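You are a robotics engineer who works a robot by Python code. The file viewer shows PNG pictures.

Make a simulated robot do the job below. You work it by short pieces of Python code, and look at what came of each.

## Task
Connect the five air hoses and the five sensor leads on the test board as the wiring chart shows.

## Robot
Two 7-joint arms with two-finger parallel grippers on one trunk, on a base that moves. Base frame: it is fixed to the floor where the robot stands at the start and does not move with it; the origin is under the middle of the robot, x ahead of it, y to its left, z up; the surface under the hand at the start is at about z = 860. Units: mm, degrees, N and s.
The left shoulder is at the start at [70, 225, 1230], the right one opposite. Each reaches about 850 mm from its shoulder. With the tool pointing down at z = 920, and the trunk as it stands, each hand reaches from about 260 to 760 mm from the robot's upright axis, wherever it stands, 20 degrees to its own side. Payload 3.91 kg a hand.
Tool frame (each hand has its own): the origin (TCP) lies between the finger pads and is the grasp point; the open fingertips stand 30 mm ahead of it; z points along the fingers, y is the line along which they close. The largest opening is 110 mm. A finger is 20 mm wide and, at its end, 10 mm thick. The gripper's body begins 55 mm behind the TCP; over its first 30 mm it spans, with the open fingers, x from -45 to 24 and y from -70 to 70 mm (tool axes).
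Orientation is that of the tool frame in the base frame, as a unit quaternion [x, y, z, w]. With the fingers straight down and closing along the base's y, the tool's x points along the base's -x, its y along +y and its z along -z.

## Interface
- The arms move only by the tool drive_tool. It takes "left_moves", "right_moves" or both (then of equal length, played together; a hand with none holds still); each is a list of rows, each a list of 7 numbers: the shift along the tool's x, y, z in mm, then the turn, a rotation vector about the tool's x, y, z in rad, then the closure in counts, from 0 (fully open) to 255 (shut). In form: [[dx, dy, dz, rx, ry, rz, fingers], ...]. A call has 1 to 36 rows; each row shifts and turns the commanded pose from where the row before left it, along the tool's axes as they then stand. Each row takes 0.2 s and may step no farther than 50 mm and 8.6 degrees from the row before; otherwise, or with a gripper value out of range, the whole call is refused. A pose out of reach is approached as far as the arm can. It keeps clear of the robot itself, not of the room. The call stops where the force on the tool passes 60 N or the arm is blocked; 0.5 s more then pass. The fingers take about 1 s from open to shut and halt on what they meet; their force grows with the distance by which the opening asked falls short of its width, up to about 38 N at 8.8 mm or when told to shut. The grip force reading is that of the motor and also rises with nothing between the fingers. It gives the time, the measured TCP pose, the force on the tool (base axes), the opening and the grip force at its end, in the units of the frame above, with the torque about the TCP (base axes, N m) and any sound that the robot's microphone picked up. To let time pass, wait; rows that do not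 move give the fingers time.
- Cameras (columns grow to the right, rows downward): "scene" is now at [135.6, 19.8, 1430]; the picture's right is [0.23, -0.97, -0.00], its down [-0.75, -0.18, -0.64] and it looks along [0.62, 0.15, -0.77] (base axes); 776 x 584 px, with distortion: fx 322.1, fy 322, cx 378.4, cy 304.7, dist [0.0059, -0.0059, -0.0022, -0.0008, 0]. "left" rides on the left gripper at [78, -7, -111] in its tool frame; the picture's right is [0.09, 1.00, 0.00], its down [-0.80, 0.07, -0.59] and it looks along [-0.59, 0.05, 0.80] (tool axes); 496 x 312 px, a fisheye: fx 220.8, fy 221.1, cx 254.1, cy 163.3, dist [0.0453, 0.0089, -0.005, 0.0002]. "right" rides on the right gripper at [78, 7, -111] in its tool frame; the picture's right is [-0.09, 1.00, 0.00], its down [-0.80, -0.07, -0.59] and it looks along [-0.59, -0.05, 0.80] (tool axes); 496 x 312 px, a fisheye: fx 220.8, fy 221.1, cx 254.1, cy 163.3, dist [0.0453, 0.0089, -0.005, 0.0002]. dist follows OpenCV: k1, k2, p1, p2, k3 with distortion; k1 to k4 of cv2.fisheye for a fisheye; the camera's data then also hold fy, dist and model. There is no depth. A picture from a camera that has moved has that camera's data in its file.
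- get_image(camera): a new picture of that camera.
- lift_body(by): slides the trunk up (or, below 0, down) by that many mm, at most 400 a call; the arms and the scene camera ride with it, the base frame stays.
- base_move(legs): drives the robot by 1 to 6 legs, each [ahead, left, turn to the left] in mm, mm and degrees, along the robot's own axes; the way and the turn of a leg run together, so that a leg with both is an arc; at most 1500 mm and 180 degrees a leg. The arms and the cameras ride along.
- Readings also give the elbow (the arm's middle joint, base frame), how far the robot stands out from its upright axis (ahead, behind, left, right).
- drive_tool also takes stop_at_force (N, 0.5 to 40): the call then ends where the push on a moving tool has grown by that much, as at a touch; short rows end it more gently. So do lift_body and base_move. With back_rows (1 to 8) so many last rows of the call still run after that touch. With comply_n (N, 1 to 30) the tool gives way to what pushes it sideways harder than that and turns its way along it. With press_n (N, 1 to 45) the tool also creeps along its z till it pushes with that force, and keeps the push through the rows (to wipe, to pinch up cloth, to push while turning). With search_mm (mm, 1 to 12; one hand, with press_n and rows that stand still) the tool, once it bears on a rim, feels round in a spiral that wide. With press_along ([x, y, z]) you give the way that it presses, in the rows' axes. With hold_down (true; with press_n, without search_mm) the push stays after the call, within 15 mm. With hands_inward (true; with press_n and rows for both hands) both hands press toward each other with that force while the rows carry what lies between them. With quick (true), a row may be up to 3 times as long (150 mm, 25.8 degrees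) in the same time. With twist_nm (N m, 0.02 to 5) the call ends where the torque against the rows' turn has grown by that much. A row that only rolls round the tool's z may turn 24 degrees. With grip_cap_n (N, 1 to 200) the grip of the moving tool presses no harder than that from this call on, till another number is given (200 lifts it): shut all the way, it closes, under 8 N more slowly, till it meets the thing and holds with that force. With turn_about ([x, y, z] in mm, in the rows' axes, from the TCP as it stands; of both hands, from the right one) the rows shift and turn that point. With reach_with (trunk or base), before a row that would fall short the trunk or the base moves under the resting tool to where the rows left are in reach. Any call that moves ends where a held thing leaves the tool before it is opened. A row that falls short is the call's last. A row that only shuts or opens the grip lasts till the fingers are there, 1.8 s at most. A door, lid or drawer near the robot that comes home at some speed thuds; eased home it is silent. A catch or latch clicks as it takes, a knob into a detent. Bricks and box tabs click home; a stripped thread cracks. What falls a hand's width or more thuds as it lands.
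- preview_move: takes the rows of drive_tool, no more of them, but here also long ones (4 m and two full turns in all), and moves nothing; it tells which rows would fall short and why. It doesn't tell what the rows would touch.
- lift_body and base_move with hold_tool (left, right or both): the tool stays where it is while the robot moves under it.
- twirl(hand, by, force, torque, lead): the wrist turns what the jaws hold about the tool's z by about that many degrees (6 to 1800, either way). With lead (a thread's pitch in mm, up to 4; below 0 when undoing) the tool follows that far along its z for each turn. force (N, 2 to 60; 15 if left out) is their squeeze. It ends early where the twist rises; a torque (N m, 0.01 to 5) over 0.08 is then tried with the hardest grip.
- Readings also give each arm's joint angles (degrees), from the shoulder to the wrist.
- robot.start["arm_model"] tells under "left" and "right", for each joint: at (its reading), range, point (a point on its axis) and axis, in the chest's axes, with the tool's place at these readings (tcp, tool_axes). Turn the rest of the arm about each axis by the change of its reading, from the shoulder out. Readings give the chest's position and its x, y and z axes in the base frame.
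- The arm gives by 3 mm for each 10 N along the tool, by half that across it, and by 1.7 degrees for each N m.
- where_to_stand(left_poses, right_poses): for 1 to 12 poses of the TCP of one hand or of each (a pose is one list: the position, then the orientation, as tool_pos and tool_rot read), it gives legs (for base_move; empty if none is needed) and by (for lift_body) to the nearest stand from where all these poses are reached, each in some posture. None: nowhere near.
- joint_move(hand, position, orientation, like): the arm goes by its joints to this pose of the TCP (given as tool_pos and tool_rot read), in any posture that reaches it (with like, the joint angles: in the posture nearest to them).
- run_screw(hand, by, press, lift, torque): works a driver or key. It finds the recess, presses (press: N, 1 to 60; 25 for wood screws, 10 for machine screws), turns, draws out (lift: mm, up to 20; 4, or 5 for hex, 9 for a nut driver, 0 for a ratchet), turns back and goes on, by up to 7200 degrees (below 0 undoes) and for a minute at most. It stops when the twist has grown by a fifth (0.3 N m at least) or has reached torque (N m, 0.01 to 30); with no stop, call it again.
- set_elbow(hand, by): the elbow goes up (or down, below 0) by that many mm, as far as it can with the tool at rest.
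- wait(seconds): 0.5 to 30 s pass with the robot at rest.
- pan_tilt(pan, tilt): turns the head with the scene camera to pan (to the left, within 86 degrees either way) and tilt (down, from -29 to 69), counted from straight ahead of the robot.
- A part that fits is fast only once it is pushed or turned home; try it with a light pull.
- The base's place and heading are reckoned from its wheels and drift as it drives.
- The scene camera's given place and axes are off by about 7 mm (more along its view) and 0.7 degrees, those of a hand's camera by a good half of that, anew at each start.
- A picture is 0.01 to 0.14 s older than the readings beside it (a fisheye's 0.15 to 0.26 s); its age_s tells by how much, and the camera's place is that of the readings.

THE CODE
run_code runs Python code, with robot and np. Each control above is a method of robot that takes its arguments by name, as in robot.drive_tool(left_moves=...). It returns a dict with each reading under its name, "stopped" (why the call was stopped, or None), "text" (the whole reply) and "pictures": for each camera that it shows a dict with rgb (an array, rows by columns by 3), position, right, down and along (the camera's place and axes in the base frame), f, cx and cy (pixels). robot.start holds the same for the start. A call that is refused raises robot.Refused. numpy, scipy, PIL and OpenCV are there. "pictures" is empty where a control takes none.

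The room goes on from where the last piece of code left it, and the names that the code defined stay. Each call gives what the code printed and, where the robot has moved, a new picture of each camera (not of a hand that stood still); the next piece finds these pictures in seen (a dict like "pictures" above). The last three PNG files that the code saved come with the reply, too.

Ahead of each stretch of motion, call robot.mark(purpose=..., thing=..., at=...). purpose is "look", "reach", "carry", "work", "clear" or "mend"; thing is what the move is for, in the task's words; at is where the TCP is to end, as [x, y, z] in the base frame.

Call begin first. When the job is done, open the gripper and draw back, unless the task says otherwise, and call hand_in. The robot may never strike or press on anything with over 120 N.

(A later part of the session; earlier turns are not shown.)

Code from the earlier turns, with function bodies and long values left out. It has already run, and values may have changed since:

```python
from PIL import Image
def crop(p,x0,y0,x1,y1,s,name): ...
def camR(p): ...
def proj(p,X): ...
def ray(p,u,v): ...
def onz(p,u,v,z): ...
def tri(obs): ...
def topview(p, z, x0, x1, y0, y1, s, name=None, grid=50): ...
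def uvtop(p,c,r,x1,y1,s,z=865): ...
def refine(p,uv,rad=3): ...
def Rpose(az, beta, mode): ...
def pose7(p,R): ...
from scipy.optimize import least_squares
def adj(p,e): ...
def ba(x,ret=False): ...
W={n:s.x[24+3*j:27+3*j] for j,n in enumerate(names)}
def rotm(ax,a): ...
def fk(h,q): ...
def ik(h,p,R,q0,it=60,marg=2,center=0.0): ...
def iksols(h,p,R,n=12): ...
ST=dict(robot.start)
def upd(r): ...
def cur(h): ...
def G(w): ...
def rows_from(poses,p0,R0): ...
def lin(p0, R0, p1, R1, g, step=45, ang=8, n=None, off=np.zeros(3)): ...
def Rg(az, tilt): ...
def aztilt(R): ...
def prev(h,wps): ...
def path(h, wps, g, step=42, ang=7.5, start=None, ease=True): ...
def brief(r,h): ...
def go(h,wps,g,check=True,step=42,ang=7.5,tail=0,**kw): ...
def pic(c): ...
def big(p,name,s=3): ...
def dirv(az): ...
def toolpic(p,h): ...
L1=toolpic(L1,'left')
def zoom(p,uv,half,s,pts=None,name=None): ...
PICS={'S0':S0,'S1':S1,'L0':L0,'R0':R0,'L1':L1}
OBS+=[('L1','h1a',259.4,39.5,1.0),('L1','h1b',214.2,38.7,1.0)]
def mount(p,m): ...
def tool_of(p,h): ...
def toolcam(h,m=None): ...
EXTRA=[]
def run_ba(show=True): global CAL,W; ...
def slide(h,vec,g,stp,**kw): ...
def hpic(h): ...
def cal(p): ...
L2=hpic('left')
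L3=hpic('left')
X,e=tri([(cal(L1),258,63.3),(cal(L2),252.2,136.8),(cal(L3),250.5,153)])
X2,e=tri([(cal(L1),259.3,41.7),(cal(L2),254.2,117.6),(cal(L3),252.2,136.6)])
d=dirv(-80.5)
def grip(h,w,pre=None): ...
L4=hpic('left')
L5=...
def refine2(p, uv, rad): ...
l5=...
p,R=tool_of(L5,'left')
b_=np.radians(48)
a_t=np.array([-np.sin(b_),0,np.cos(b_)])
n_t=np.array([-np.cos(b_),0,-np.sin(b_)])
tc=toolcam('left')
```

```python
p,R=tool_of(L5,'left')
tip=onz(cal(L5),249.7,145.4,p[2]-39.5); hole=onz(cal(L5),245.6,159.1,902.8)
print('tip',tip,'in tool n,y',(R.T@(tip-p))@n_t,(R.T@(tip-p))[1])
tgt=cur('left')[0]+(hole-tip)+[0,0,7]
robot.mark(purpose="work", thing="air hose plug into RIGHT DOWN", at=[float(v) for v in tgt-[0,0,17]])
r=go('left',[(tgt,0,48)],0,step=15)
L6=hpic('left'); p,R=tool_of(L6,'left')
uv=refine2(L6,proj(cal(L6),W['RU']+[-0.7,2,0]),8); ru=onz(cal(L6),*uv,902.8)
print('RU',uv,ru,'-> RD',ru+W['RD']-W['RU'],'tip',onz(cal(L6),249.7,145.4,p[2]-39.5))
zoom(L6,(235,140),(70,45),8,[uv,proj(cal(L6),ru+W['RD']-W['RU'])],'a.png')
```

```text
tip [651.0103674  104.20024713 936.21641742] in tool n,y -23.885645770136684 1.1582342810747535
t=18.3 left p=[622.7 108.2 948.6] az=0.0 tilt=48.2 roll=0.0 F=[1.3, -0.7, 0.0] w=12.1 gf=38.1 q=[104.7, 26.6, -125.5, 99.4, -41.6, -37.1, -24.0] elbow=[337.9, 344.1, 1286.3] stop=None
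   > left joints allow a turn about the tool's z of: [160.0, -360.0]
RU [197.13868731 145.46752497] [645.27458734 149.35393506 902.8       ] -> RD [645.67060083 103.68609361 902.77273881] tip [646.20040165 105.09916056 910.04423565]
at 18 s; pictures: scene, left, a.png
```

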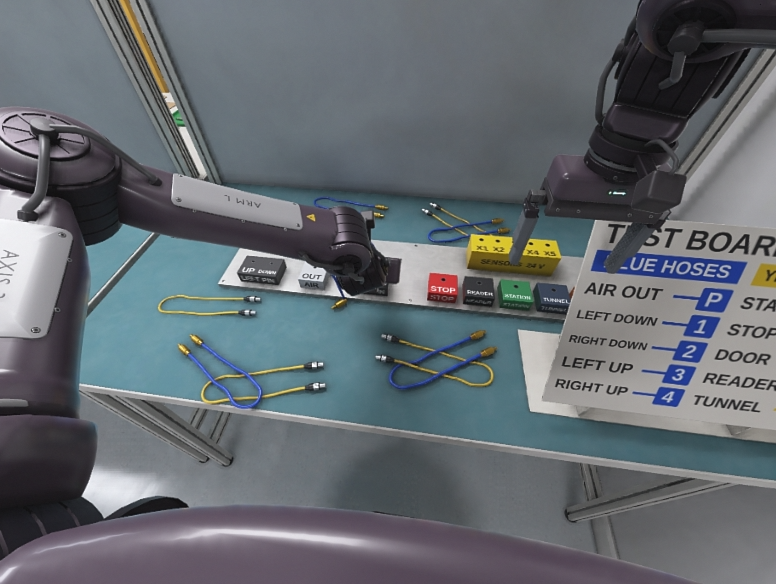

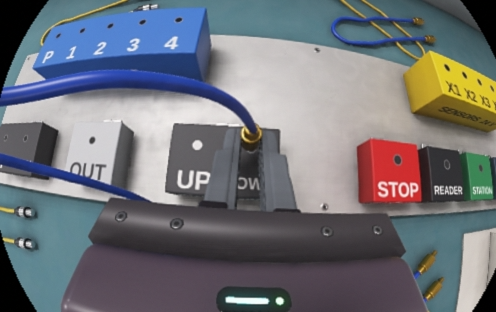

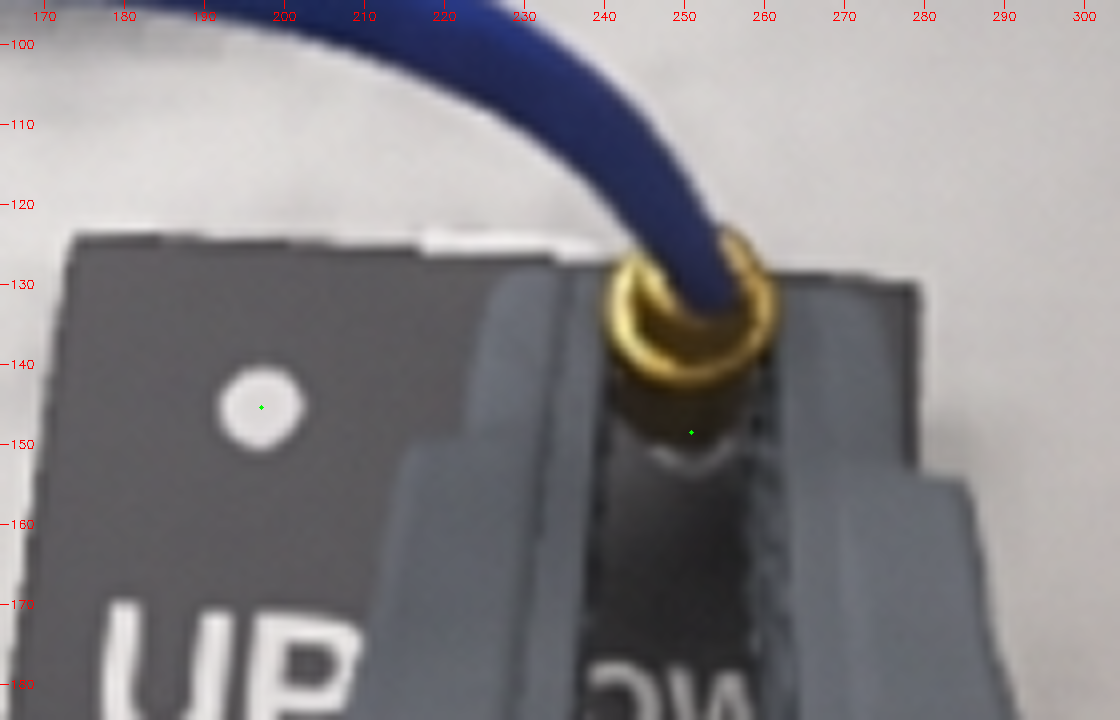

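```python
def press(h,pre,F=20,srch=3,n=6,g=0):
    p,R=cur(h); dn=[float(v) for v in R.T@np.array([0,0,-1.])]
    if pre is not None:
        upd(robot.drive_tool(**{h+'_moves':[[float(v) for v in R.T@np.array(pre,float)]+[0,0,0,G(g)]]}))
    kw=dict(search_mm=srch) if srch else {}
    r=upd(robot.drive_tool(**{h+'_moves':[[0,0,0,0,0,0,G(g)]]*n},press_n=F,press_along=dn,**kw)); brief(r,h); return r
r=press('left',[-0.5,-1.3,-3])
L7=hpic('left')
zoom(L7,(235,140),(70,45),8,None,'a.png')
```

```text
t=34.9 left p=[624.7 105.1 928.1] az=0.0 tilt=51.4 roll=0.0 F=[-2.3, -0.3, 2.1] w=12.2 gf=37.6 q=[100.9, 26.1, -126.5, 98.1, -36.5, -42.5, -26.9] elbow=[342.7, 343.4, 1267.5] stop=stopped in row 6 (left hand): it sank and bears again, or is held from two sides; the commanded pose is now the measured one
   > left joints allow a turn about the tool's z of: [160.0, -360.0]
   > the left tool went since the first touch: [1.1, -0.2, -3.6]
   > stopped in row 6 (left hand): it sank and bears again, or is held from two sides; the commanded pose is now the measured one
at 35 s; pictures: scene, left, a.png
```

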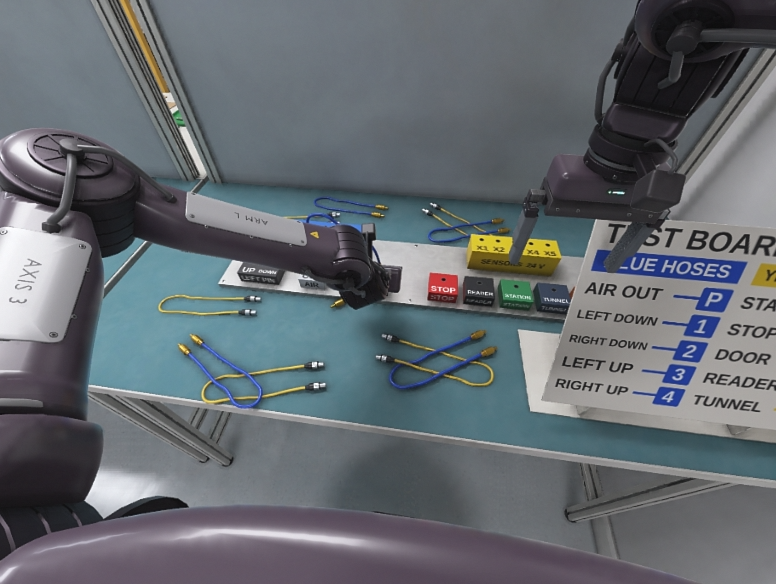

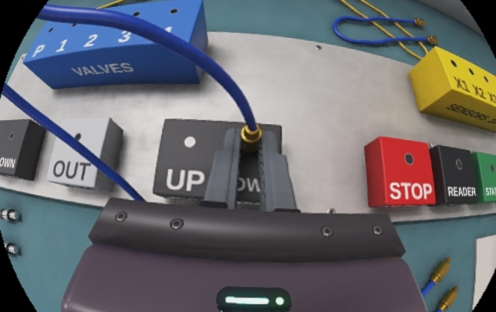

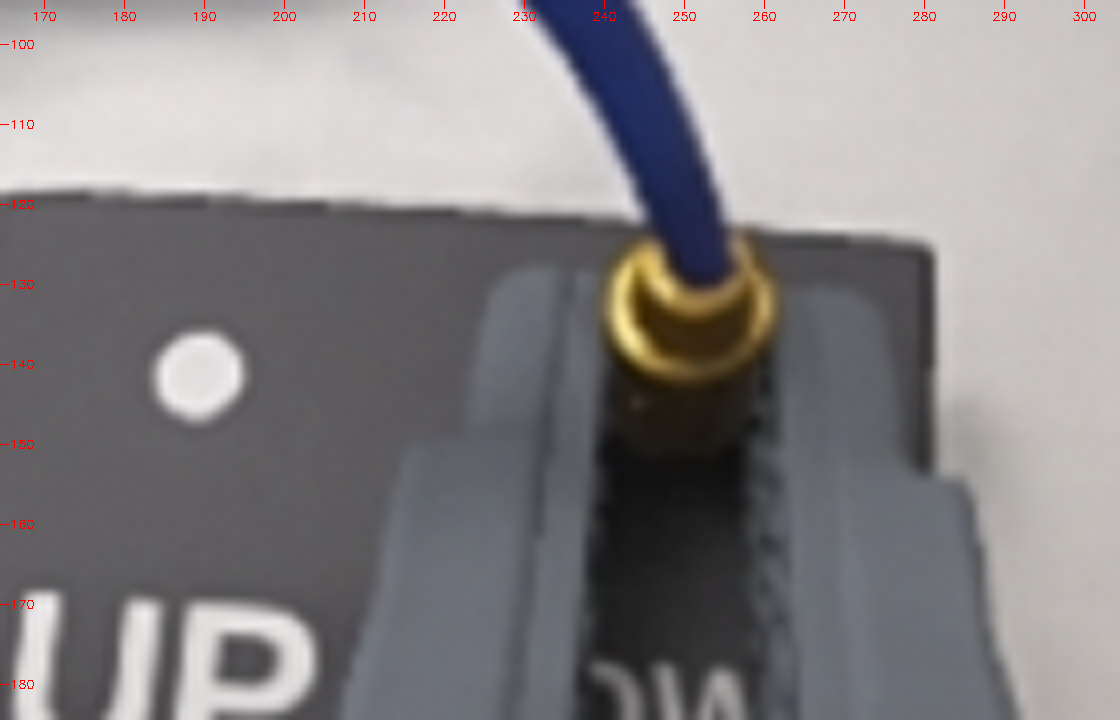

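```python
print(r['text'])
R2=hpic('right')
zoom(R2,proj(cal(R2),W['RD']+[-20,30,20]),(60,50),10,None,'a.png')
p,R=tool_of(L7,'left'); uv=refine2(L7,(189.3,141.6),8); print(uv,p,aztilt(R))
for z in (900,902.8): print(onz(cal(L7),*uv,z)+W['RD']-W['RU'], onz(cal(L7),250,142.8,z))
```

```text
clock: 34.9
left_tool_pos: [624.7, 105.1, 928.1]
left_tool_rot: [0.901, 0.0, 0.434, 0.0]
left_ft_force: [-2.3, -0.3, 2.1]
left_mean force: [-0.71, -0.12, 7.98]
left_wrist_torque: [0.05, 0.06, -0.02]
left_width: 12.2
left_gripper_force: 37.6
left_joint angles: [100.9, 26.1, -126.5, 98.1, -36.5, -42.5, -26.9]
left_elbow: [342.7, 343.4, 1267.5]
right_tool_pos: [467.5, -164.9, 1168.7]
right_tool_rot: [-0.001, 1.0, 0.0, -0.002]
right_ft_force: [0.7, -0.8, -0.5]
right_mean force: [0.0, 0.01, 0.01]
right_wrist_torque: [0.0, -0.02, 0.01]
right_width: 109.9
right_gripper_force: 0.2
right_joint angles: [140.2, 31.4, -119.4, 100.1, -83.9, 40.6, 149.6]
right_elbow: [247.3, -364.2, 1426.2]
left joints allow a turn about the tool's z of: [160.0, -360.0]
the left tool went since the first touch: [1.1, -0.2, -3.6]
trunk travel left (down, up): [-725.0, 215.0]
robot x, y, heading: [0.9, 0.1, -0.0]
stands out: [654.0, 265.0, 420.0, 443.0]
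chest position: [4.1, 0.9, 1229.0]
chest axes: [[1.0, 0.0002, -0.0037], [-0.0002, 1.0, -0.0001], [0.0037, 0.0001, 1.0]]
head pan, tilt: [8.1, 50.0]
stopped in row 6 (left hand): it sank and bears again, or is held from two sides; the commanded pose is now the measured one
[189.33648646 141.47760536] [623.23043507 104.30308755 929.50897206] (np.float64(-0.023374705606390826), np.float64(51.42075974890399))
[646.63781901 104.82880645 899.97273881] [648.53889248 103.29309227 900.        ]
[645.63622411 104.09959541 902.77273881] [647.49710317 103.38984867 902.8       ]
at 35 s; pictures: a.png
```

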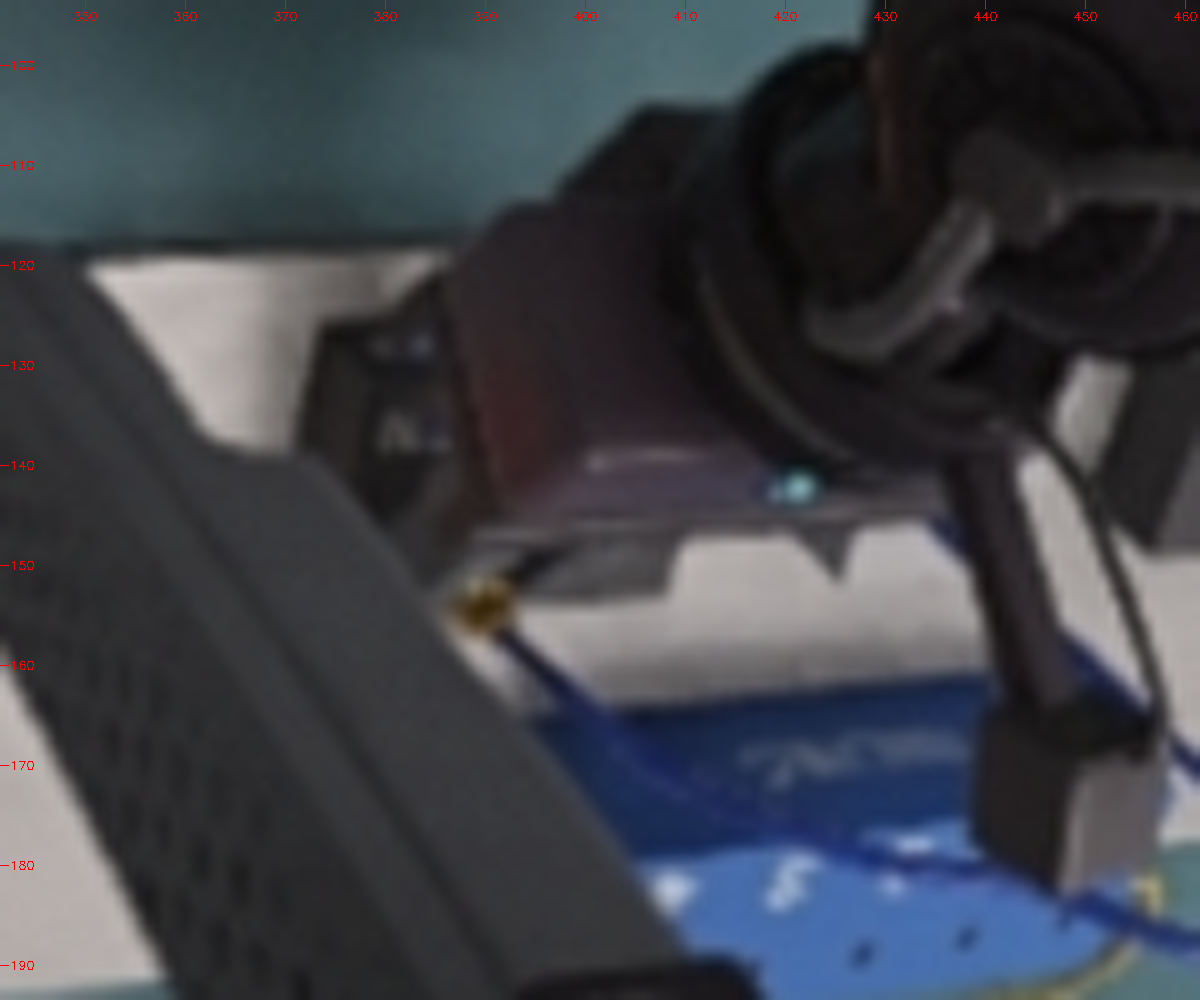

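```python
r=slide('left',[0,0,4],0,0.5,stop_at_force=5)
print(r['left_wrist_torque'])
L8=hpic('left'); p,R=tool_of(L8,'left'); print(p, refine2(L8,(189.3,141.6),8))
zoom(L8,(235,140),(70,45),8,None,'a.png')
```

```text
t=37.0 left p=[624.8 105.1 928.2] az=0.1 tilt=51.1 roll=0.0 F=[-1.3, 0.2, -2.2] w=12.1 gf=38.3 q=[100.9, 26.2, -126.3, 98.2, -36.7, -42.4, -26.9] elbow=[342.7, 343.4, 1267.5] stop=stopped in row 8 (left hand): the force on the tool changed by as much as was asked; the commanded pose now lies on the row's line, as far along as the tool got
   > left joints allow a turn about the tool's z of: [160.0, -360.0]
   > stopped in row 8 (left hand): the force on the tool changed by as much as was asked; the commanded pose now lies on the row's line, as far along as the tool got
[-0.01, 0.12, 0.01]
[623.9382688  103.84060468 929.13496131] [189.31797649 141.47570944]
at 37 s; pictures: scene, a.png
```

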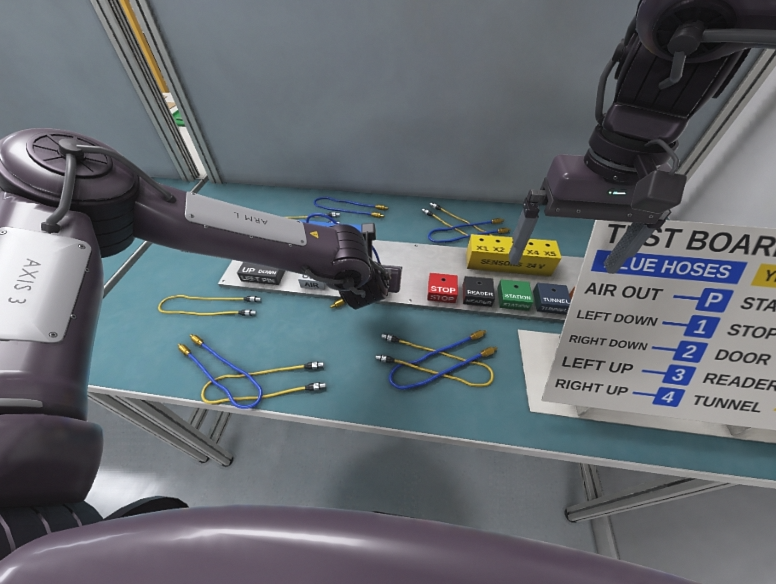

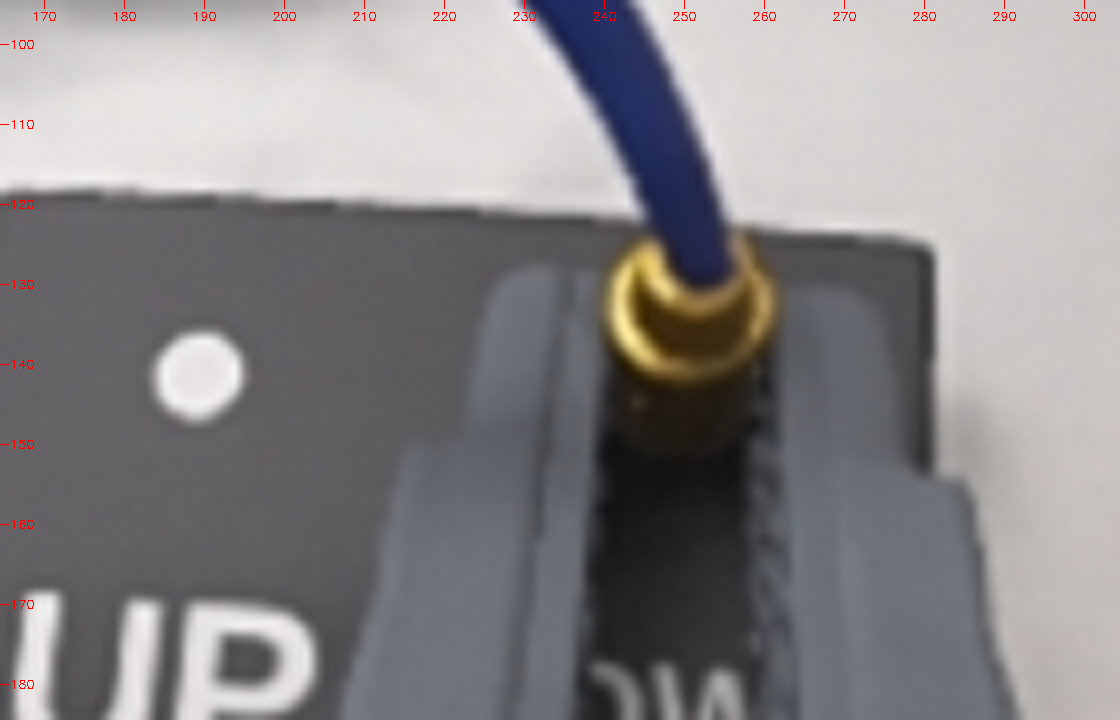

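```python
robot.mark(purpose="clear", thing="air hose plug in RIGHT DOWN", at=[540,90,1030])
r=grip('left',26)
p,R=cur('left')
r=go('left',[(p+[-28,0,26],0,50),((540,80,1040),10,20)],28)
L9=hpic('left'); S4=pic('scene')
big(L9,'a.png'); crop(S4,170,160,470,420,4,'b.png')
```

```text
t=38.4 left p=[624.7 105.4 928.3] az=0.0 tilt=51.7 roll=-0.1 F=[-0.3, 0.1, 1.4] w=26.4 gf=0.1 q=[100.9, 26.3, -126.7, 98.2, -36.1, -42.9, -27.2] elbow=[342.5, 340.2, 1269.2] stop=None
   > left joints allow a turn about the tool's z of: [160.0, -360.0]
t=40.3 left p=[ 540.5   81.6 1041.3] az=9.8 tilt=19.9 roll=-0.1 F=[0.1, 0.0, 0.7] w=28.3 gf=0.1 q=[117.1, 21.8, -112.0, 98.9, -73.1, 2.9, -4.4] elbow=[327.7, 318.5, 1351.8] stop=None
   > left joints allow a turn about the tool's z of: [180.0, -180.0]
at 40 s; pictures: scene, left, a.png, b.png
```

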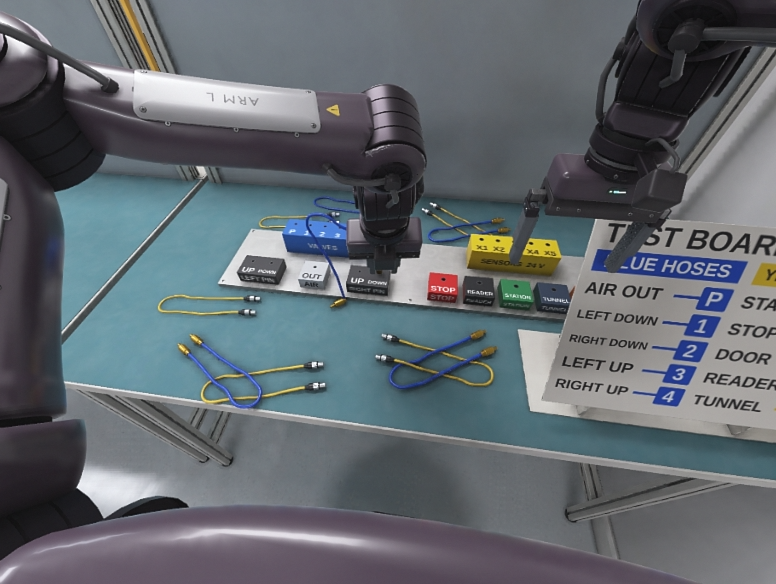

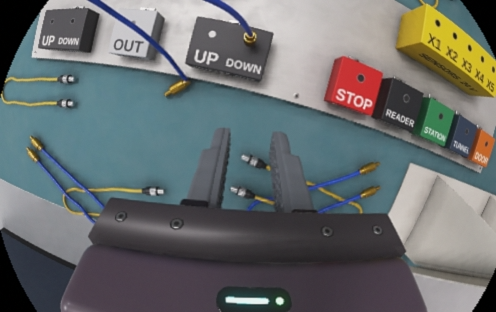

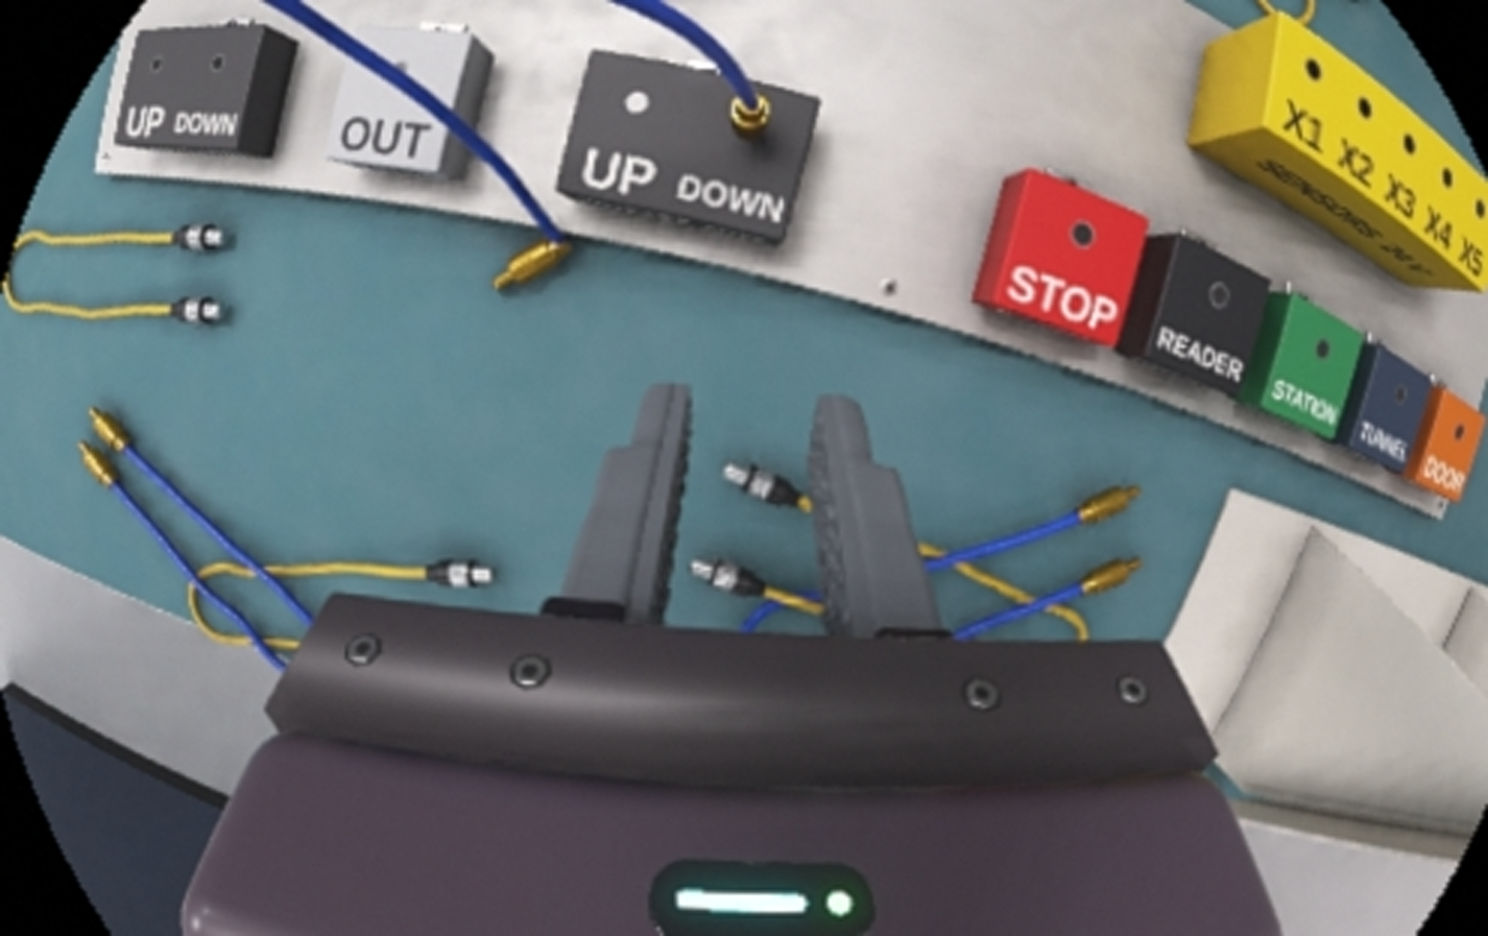

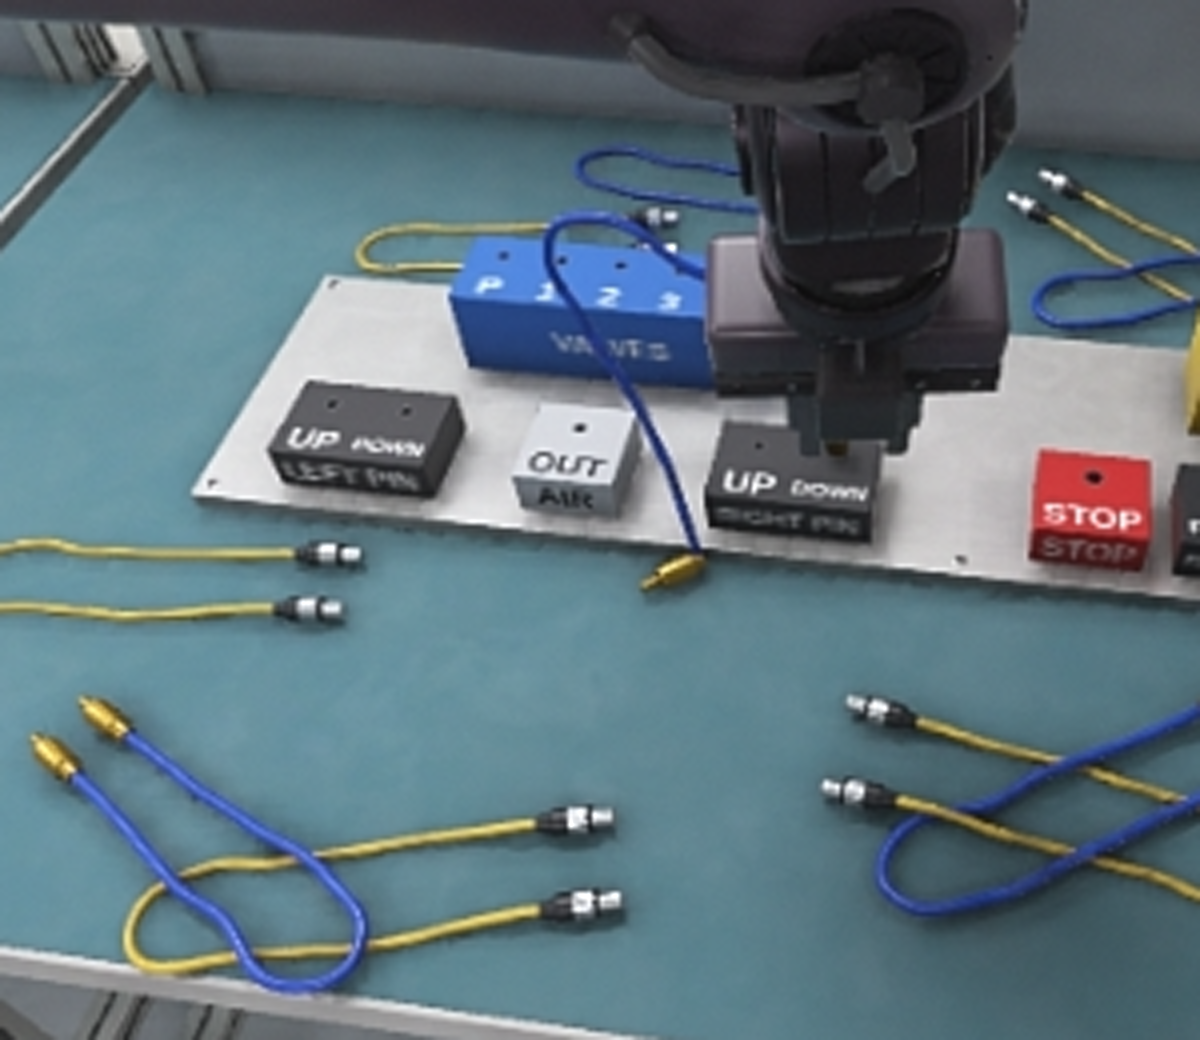

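```python
R3=hpic('right')
def fitcam(p,pts,sp=8,sr=1.0):
    # pts: list of (world point,u,v)
    X=np.array([a[0] for a in pts]); U=np.array([a[1:3] for a in pts])
    f=lambda e: np.r_[((proj(adj(p,e),X)-U)/0.4).ravel(),e[:3]/sp,e[3:]/sr]
    s=least_squares(f,np.zeros(6),loss='soft_l1'); q=adj(p,s.x)
    print('  cam fix',np.round(s.x,2),'res',np.round(np.abs(proj(q,X)-U).max(1),1).tolist()); return q
def autofit(p,names,rad=None,sp=2,sr=0.3):
    pts=[]
    for n in names:
        uv=proj(p,W[n]); 
        if not(8<uv[0]<p['rgb'].shape[1]-8 and 8<uv[1]<p['rgb'].shape[0]-8): continue
        rr=rad or int(np.ceil(p['f']*(4.8 if n[0]=='X' or n in('STOP','READER','STATION','TUNNEL','DOOR') else 3.8)/np.linalg.norm(W[n]-p['position'])+1.5))
        pts.append((W[n],*refine2(p,uv,rr)))
    return fitcam(p,pts,sp,sr)
SE=np.array([-9.48,12.33,4.49,0.29,0.66,0.42])
S4c=autofit(adj(S4,SE),['LU','LD','AIR','RU','STOP','READER','STATION','TUNNEL','P','2','X1','X2','X4','X5','sFM','sBM'],rad=2,sp=4,sr=0.5)
L9c=autofit(cal(L9),['LU','LD','RU','STOP','READER','STATION','TUNNEL','DOOR','X1','X2','X3','X4','sFM'])
a=zoom(L9,(178,84),(25,25),14); b=zoom(S4,(338,300),(25,25),14)
Image.fromarray(np.hstack([a,b])).save('a.png')
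zoom(R3,(420,140),(75,75),7,None,'b.png')
zoom(L9,(245,35),(35,35),12,[proj(L9c,W['RD']),proj(L9c,W['RD']+[0,0,20]),proj(L9c,W['RD']+[0,0,28])],'c.png')
```

```text
cam fix [ 0.16  0.37  0.48  0.02  0.04 -0.03] res [0.1, 0.3, 0.2, 0.1, 0.0, 0.1, 0.2, 0.1, 0.1, 0.0, 0.1, 0.1, 0.1, 0.1, 0.1, 1.0]
  cam fix [ 1.13  0.02  0.54 -0.06 -0.09 -0.01] res [0.2, 0.2, 0.1, 0.0, 0.6, 0.1, 0.3, 0.0, 0.1, 0.1, 0.0, 0.1, 0.4]
at 40 s; pictures: a.png, b.png, c.png
```

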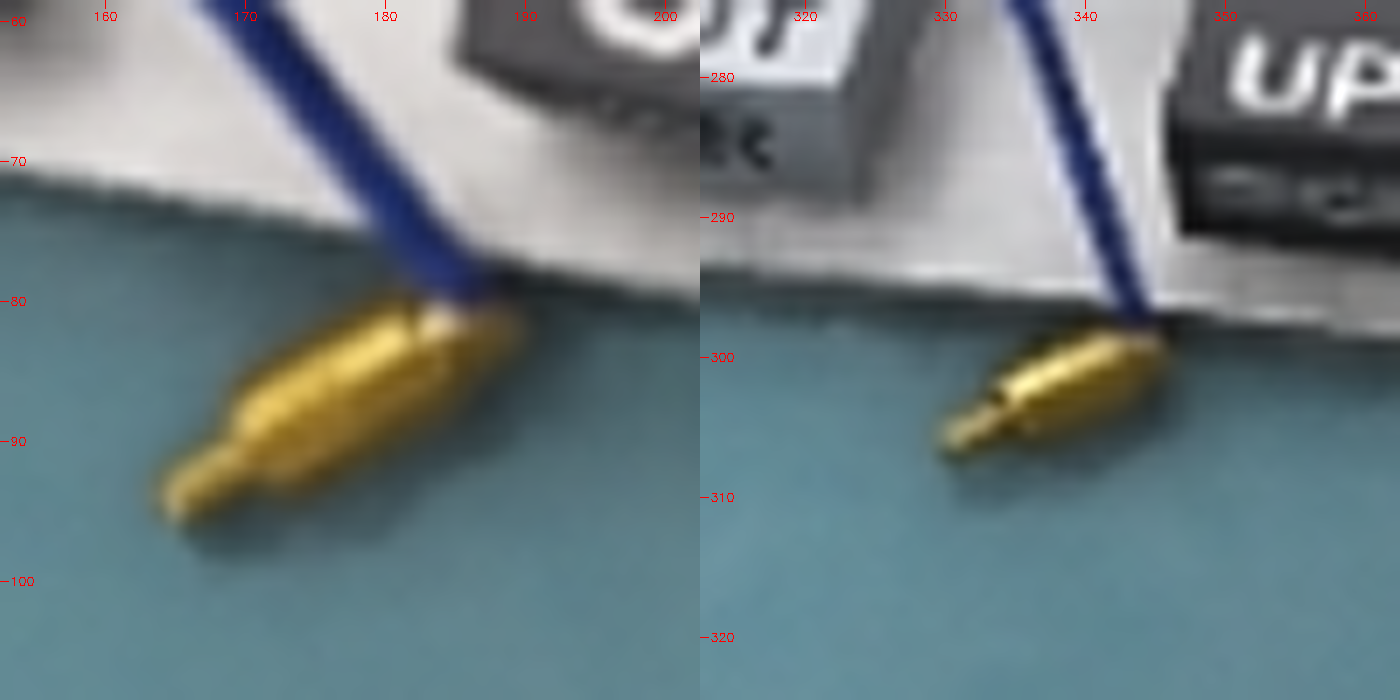

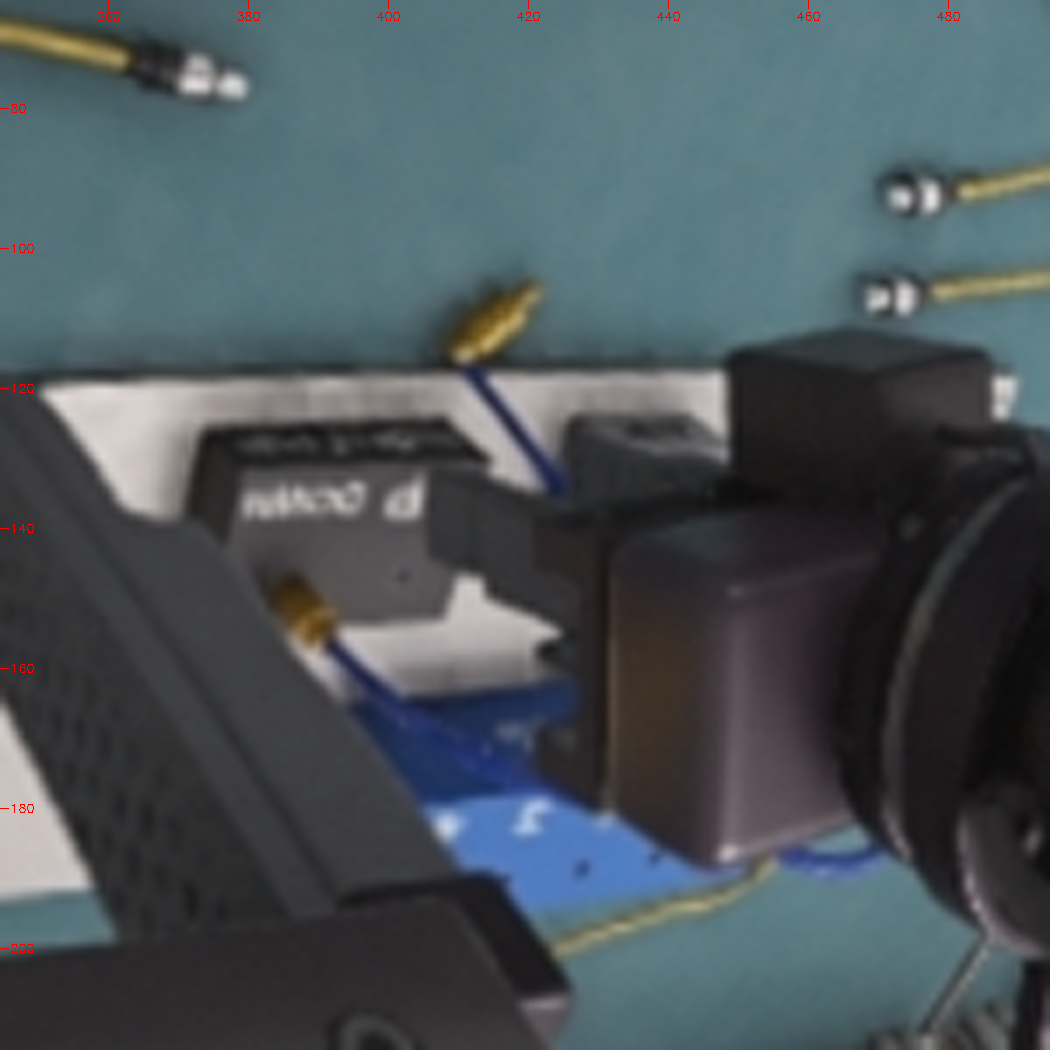

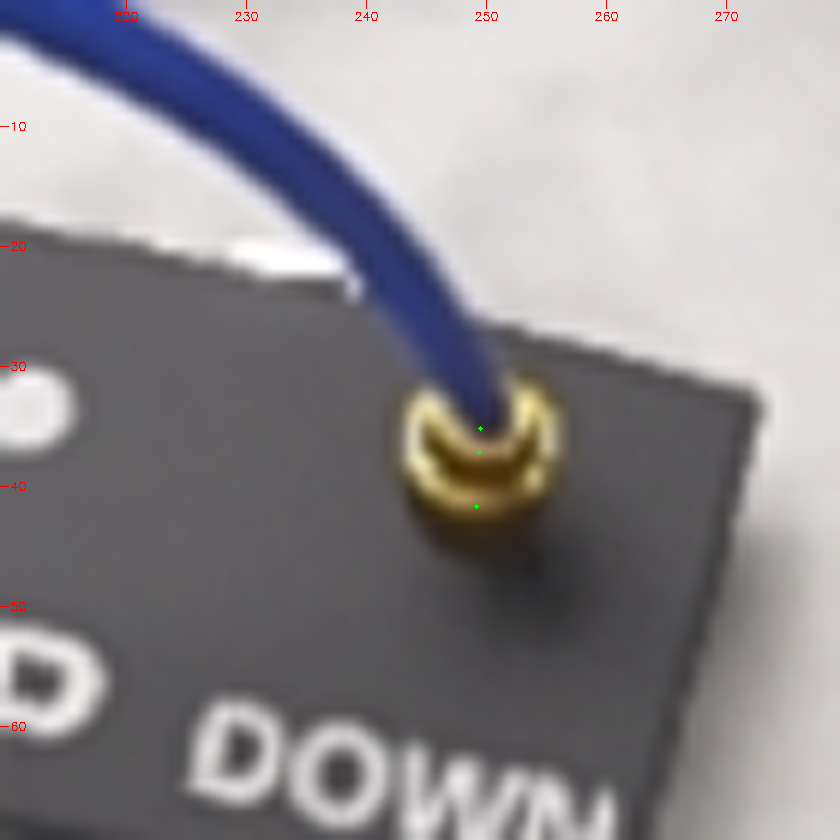

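```python
R3c=autofit(cal(R3),['STOP','READER','STATION','RU','2','3'],rad=2,sp=1,sr=0.15)
tB,e=tri([(L9c,164.6,94.5),(S4c,329.8,306.2),(R3c,421.6,105.7)]); print(tB,e)
rB,e=tri([(L9c,187,81),(S4c,344.7,299),(R3c,410,115.3)]); print(rB,e)
v=tB-rB; print(np.linalg.norm(v),np.degrees(np.arctan2(v[1],v[0])),np.degrees(np.arcsin(v[2]/np.linalg.norm(v))))
def curve3(p1,uv1,p2,poly2):
    poly2=np.array(poly2,float); t=np.linspace(0,len(poly2)-1,300); Q=np.stack([np.interp(t,range(len(poly2)),poly2[:,i]) for i in(0,1)],1)
    w=ray(p1,*uv1); s_=np.linspace(60,1000,940); X=p1['position']+s_[:,None]*w; U=proj(p2,X)
    D=np.linalg.norm(U[:,None]-Q[None],axis=2).min(1); i=D.argmin(); return np.round(X[i]),round(D[i],1)
pl=np.array([(697,548),(670,480),(640,410),(600,345),(565,295),(549,255),(556,228),(585,215),(620,220),(660,245),(700,272)])/4+[170,160]-0.4
for uv in [(530,205),(480,148),(400,88),(340,45),(280,0)]: print(curve3(L9c,(np.array(uv)-1)/3,S4c,pl[:6]))
# block outlines
for nm_,uvs in {'RIGHT':[(593,50),(819,98),(787,232),(559,188)],'AIR':[(329,158),(443,177),(470,30)],'LEFT':[(127,30),(268,22),(240,152),(116,148)],'STOP':[(1030,170),(1147,216),(1112,347),(995,305)]}.items():
    print(nm_,[np.round(onz(L9c,(a-1)/3,(b-1)/3,902.8)).tolist() for a,b in uvs])
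print('valves',[np.round(onz(CAL['L5'],(a-1)/3,(b-1)/3,932.8)).tolist() for a,b in [(614,86),(599,223),(131,245),(208,122)]])
print('sens',[np.round(onz(CAL['L5'],(a-1)/3,(b-1)/3,932.8)).tolist() for a,b in [(1250,193),(1270,325)]])
print('board',[np.round(onz(L9c,(a-1)/3,(b-1)/3,874)).tolist() for a,b in [(97,172),(560,232),(1000,345),(1442,520)]])
```

```text
cam fix [-0.21 -0.05 -0.65 -0.05  0.1   0.01] res [0.1, 0.2, 0.2, 0.4, 0.2, 1.3]
[561.52219155 202.95146415 868.41074827] [array([-0.3, -0.2]), array([0.2, 0. ]), array([ 0. , -0.1])]
[585.33582052 174.23086231 870.30113676] [array([-0.1,  0.2]), array([-0.1,  0. ]), array([-0.1,  0.2])]
37.35686634573683 129.66375629983636 -2.9006062927132685
(array([599., 185., 894.]), np.float64(0.1))
(array([614., 200., 924.]), np.float64(0.1))
(array([625., 217., 963.]), np.float64(0.2))
(array([633., 230., 984.]), np.float64(0.1))
(array([ 641.,  244., 1001.]), np.float64(0.1))
RIGHT [[666.0, 173.0, 903.0], [667.0, 80.0, 903.0], [610.0, 79.0, 903.0], [607.0, 172.0, 903.0]]
AIR [[605.0, 281.0, 903.0], [603.0, 223.0, 903.0], [667.0, 228.0, 903.0]]
LEFT [[665.0, 441.0, 903.0], [666.0, 337.0, 903.0], [603.0, 335.0, 903.0], [602.0, 428.0, 903.0]]
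STOP [[666.0, -12.0, 903.0], [668.0, -72.0, 903.0], [607.0, -72.0, 903.0], [606.0, -12.0, 903.0]]
valves [[779.0, 158.0, 933.0], [719.0, 153.0, 933.0], [719.0, 353.0, 933.0], [778.0, 337.0, 933.0]]
sens [[781.0, -102.0, 933.0], [716.0, -93.0, 933.0]]
board [[589.0, 480.0, 874.0], [591.0, 175.0, 874.0], [592.0, -32.0, 874.0], [596.0, -430.0, 874.0]]
at 40 s; pictures: none, as the robot has not moved
```

```python
ZT=861.0
dB=dirv(129.7); R=Rg(-50.3,10)
tipc=np.r_[(rB+27.5*dB)[:2],ZT+2.6]; tcp1=tipc-30*R[:,2]
robot.mark(purpose="mend", thing="air hose's free plug, away from the board's edge", at=[float(v) for v in tcp1])
r=go('left',[((545,170,985),-35,12),(tcp1+[-2,2,30],-50.3,10)],20)
L10=hpic('left')
c=cal(L10); zoom(L10,(250,110),(70,60),8,[proj(c,tB),proj(c,rB),proj(c,[591,175,874]),proj(c,[591,200,874]),proj(c,[591,220,874])],'a.png')
```

```text
t=43.4 left p=[563.7 199.9 920.9] az=-49.8 tilt=10.2 roll=0.4 F=[0.2, 0.2, -0.8] w=20.2 gf=0.1 q=[107.3, 37.0, -125.5, 88.3, -54.9, 14.3, -87.1] elbow=[313.1, 392.6, 1293.4] stop=None
   > left joints allow a turn about the tool's z of: [90.0, -270.0]
at 43 s; pictures: scene, left, a.png
```

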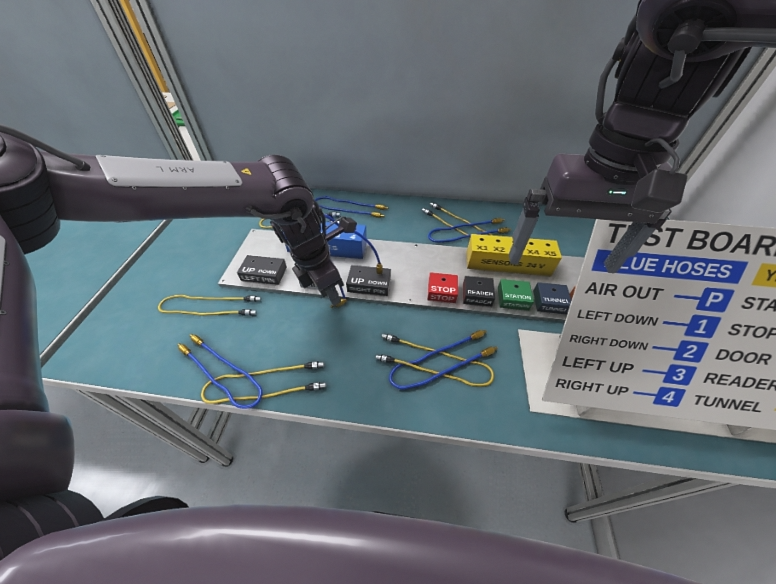

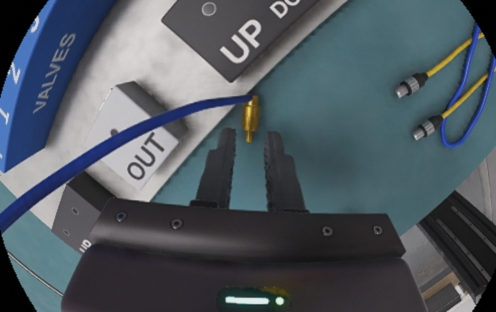

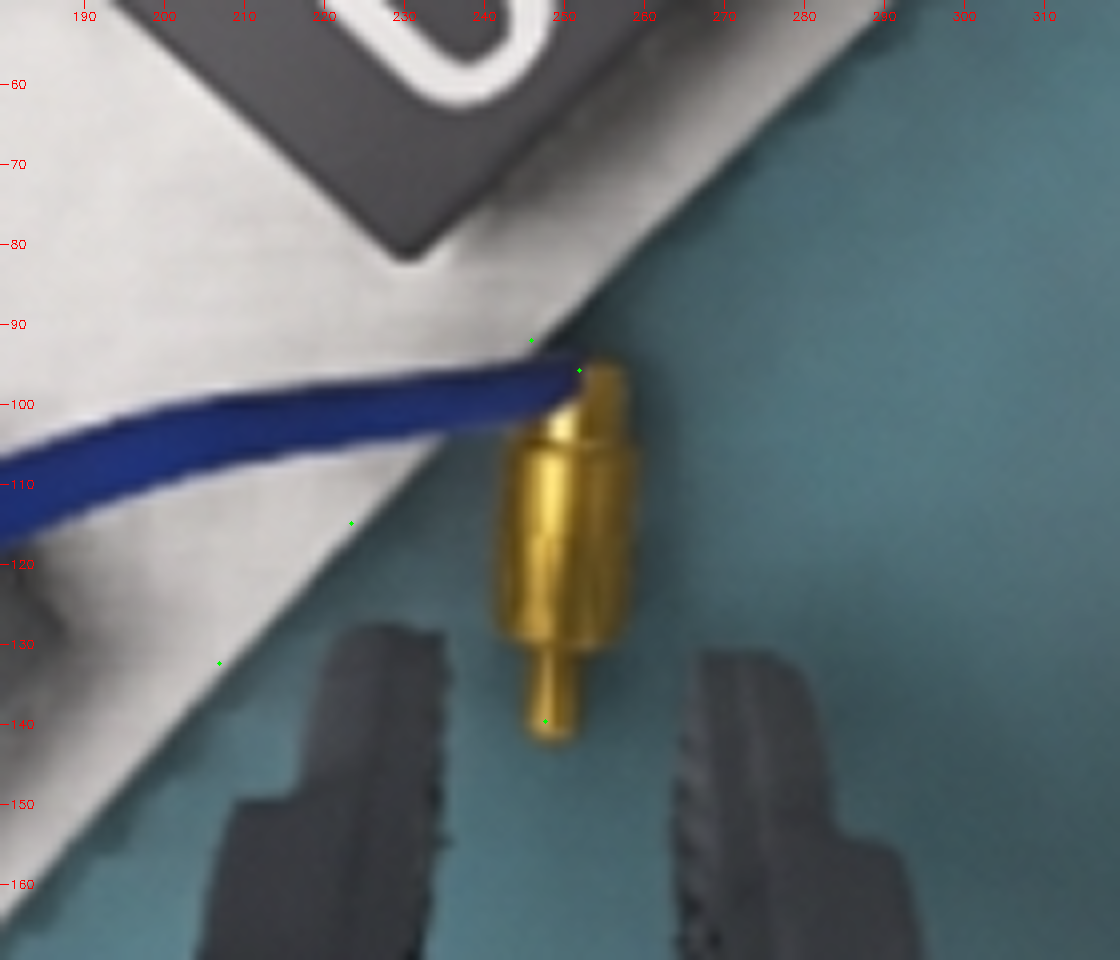

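```python
pts={k:onz(c,*uv,867.5) for k,uv in dict(rear=(252,95),step=(250.7,104),sh=(249.3,129),tip=(248.4,141.7)).items()}
print({k:np.round(v,1) for k,v in pts.items()},[round(np.linalg.norm(v-pts['sh']),1) for v in pts.values()])
v=pts['tip']-pts['rear']; azB=np.degrees(np.arctan2(v[1],v[0])); print(azB)
def goto_rel(h,P_,target,az,tilt):
    # target is given in the frame of picture P_; returns the place to ask for
    return cur(h)[0]+(np.array(target)-tool_of(P_,h)[0])
R=Rg(azB-180,10); tipc=np.r_[(pts['sh']-0.5*dirv(azB))[:2],ZT+2.8]; tcp1=tipc-30*R[:,2]
t1=goto_rel('left',L10,tcp1,0,0); t1[2]=tcp1[2]
r=go('left',[(t1+[0,0,16],azB-180,10)],20,step=20)
r=slide('left',[0,0,t1[2]-cur('left')[0][2]],20,3,stop_at_force=3)
if not r['stopped']:
    r=grip('left',0)
    print(ST['left_width'])
    if 9<ST['left_width']<15:
        p=cur('left')[0]
        r=go('left',[(p+[-22,6,6],-43,10),((490,215,p[2]+4),-14,10),((484,217,p[2]),-10,10)],0,step=25)
L11=hpic('left'); big(L11,'a.png')
```

```text
{'rear': array([585.4, 174. , 867.5]), 'step': array([581. , 179.9, 867.5]), 'sh': array([567. , 195.5, 867.5]), 'tip': array([559.6, 204. , 867.5])} [np.float64(28.3), np.float64(21.0), np.float64(0.0), np.float64(11.3)]
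130.63106988571022
t=44.0 left p=[564.1 199.2 909.7] az=-49.9 tilt=10.1 roll=0.4 F=[0.6, -0.8, 0.1] w=20.2 gf=0.2 q=[105.8, 36.6, -125.7, 87.5, -53.9, 13.6, -87.2] elbow=[312.5, 392.2, 1284.5] stop=None
   > left joints allow a turn about the tool's z of: [90.0, -270.0]
t=45.6 left p=[562.5 199.1 895.1] az=-49.9 tilt=10.3 roll=0.3 F=[0.7, -0.4, 0.5] w=20.2 gf=0.1 q=[103.9, 36.2, -126.0, 86.8, -52.4, 12.5, -87.4] elbow=[317.1, 386.7, 1276.0] stop=None
   > left joints allow a turn about the tool's z of: [90.0, -280.0]
t=46.4 left p=[563.8 198.3 892.4] az=-49.9 tilt=10.4 roll=-0.0 F=[0.5, 0.0, -0.9] w=12.6 gf=37.9 q=[103.9, 36.3, -125.9, 87.2, -52.1, 11.9, -87.3] elbow=[313.6, 390.5, 1276.3] stop=None
   > left joints allow a turn about the tool's z of: [90.0, -280.0]
12.6
t=48.2 left p=[483.2 216.6 893.8] az=-10.0 tilt=9.8 roll=-0.2 F=[-0.9, -0.9, 0.4] w=12.6 gf=38.1 q=[103.2, 48.2, -120.9, 108.0, -60.9, -5.6, -42.4] elbow=[277.0, 436.2, 1264.9] stop=None
   > left joints allow a turn about the tool's z of: [140.0, -220.0]
at 48 s; pictures: scene, left, a.png
```

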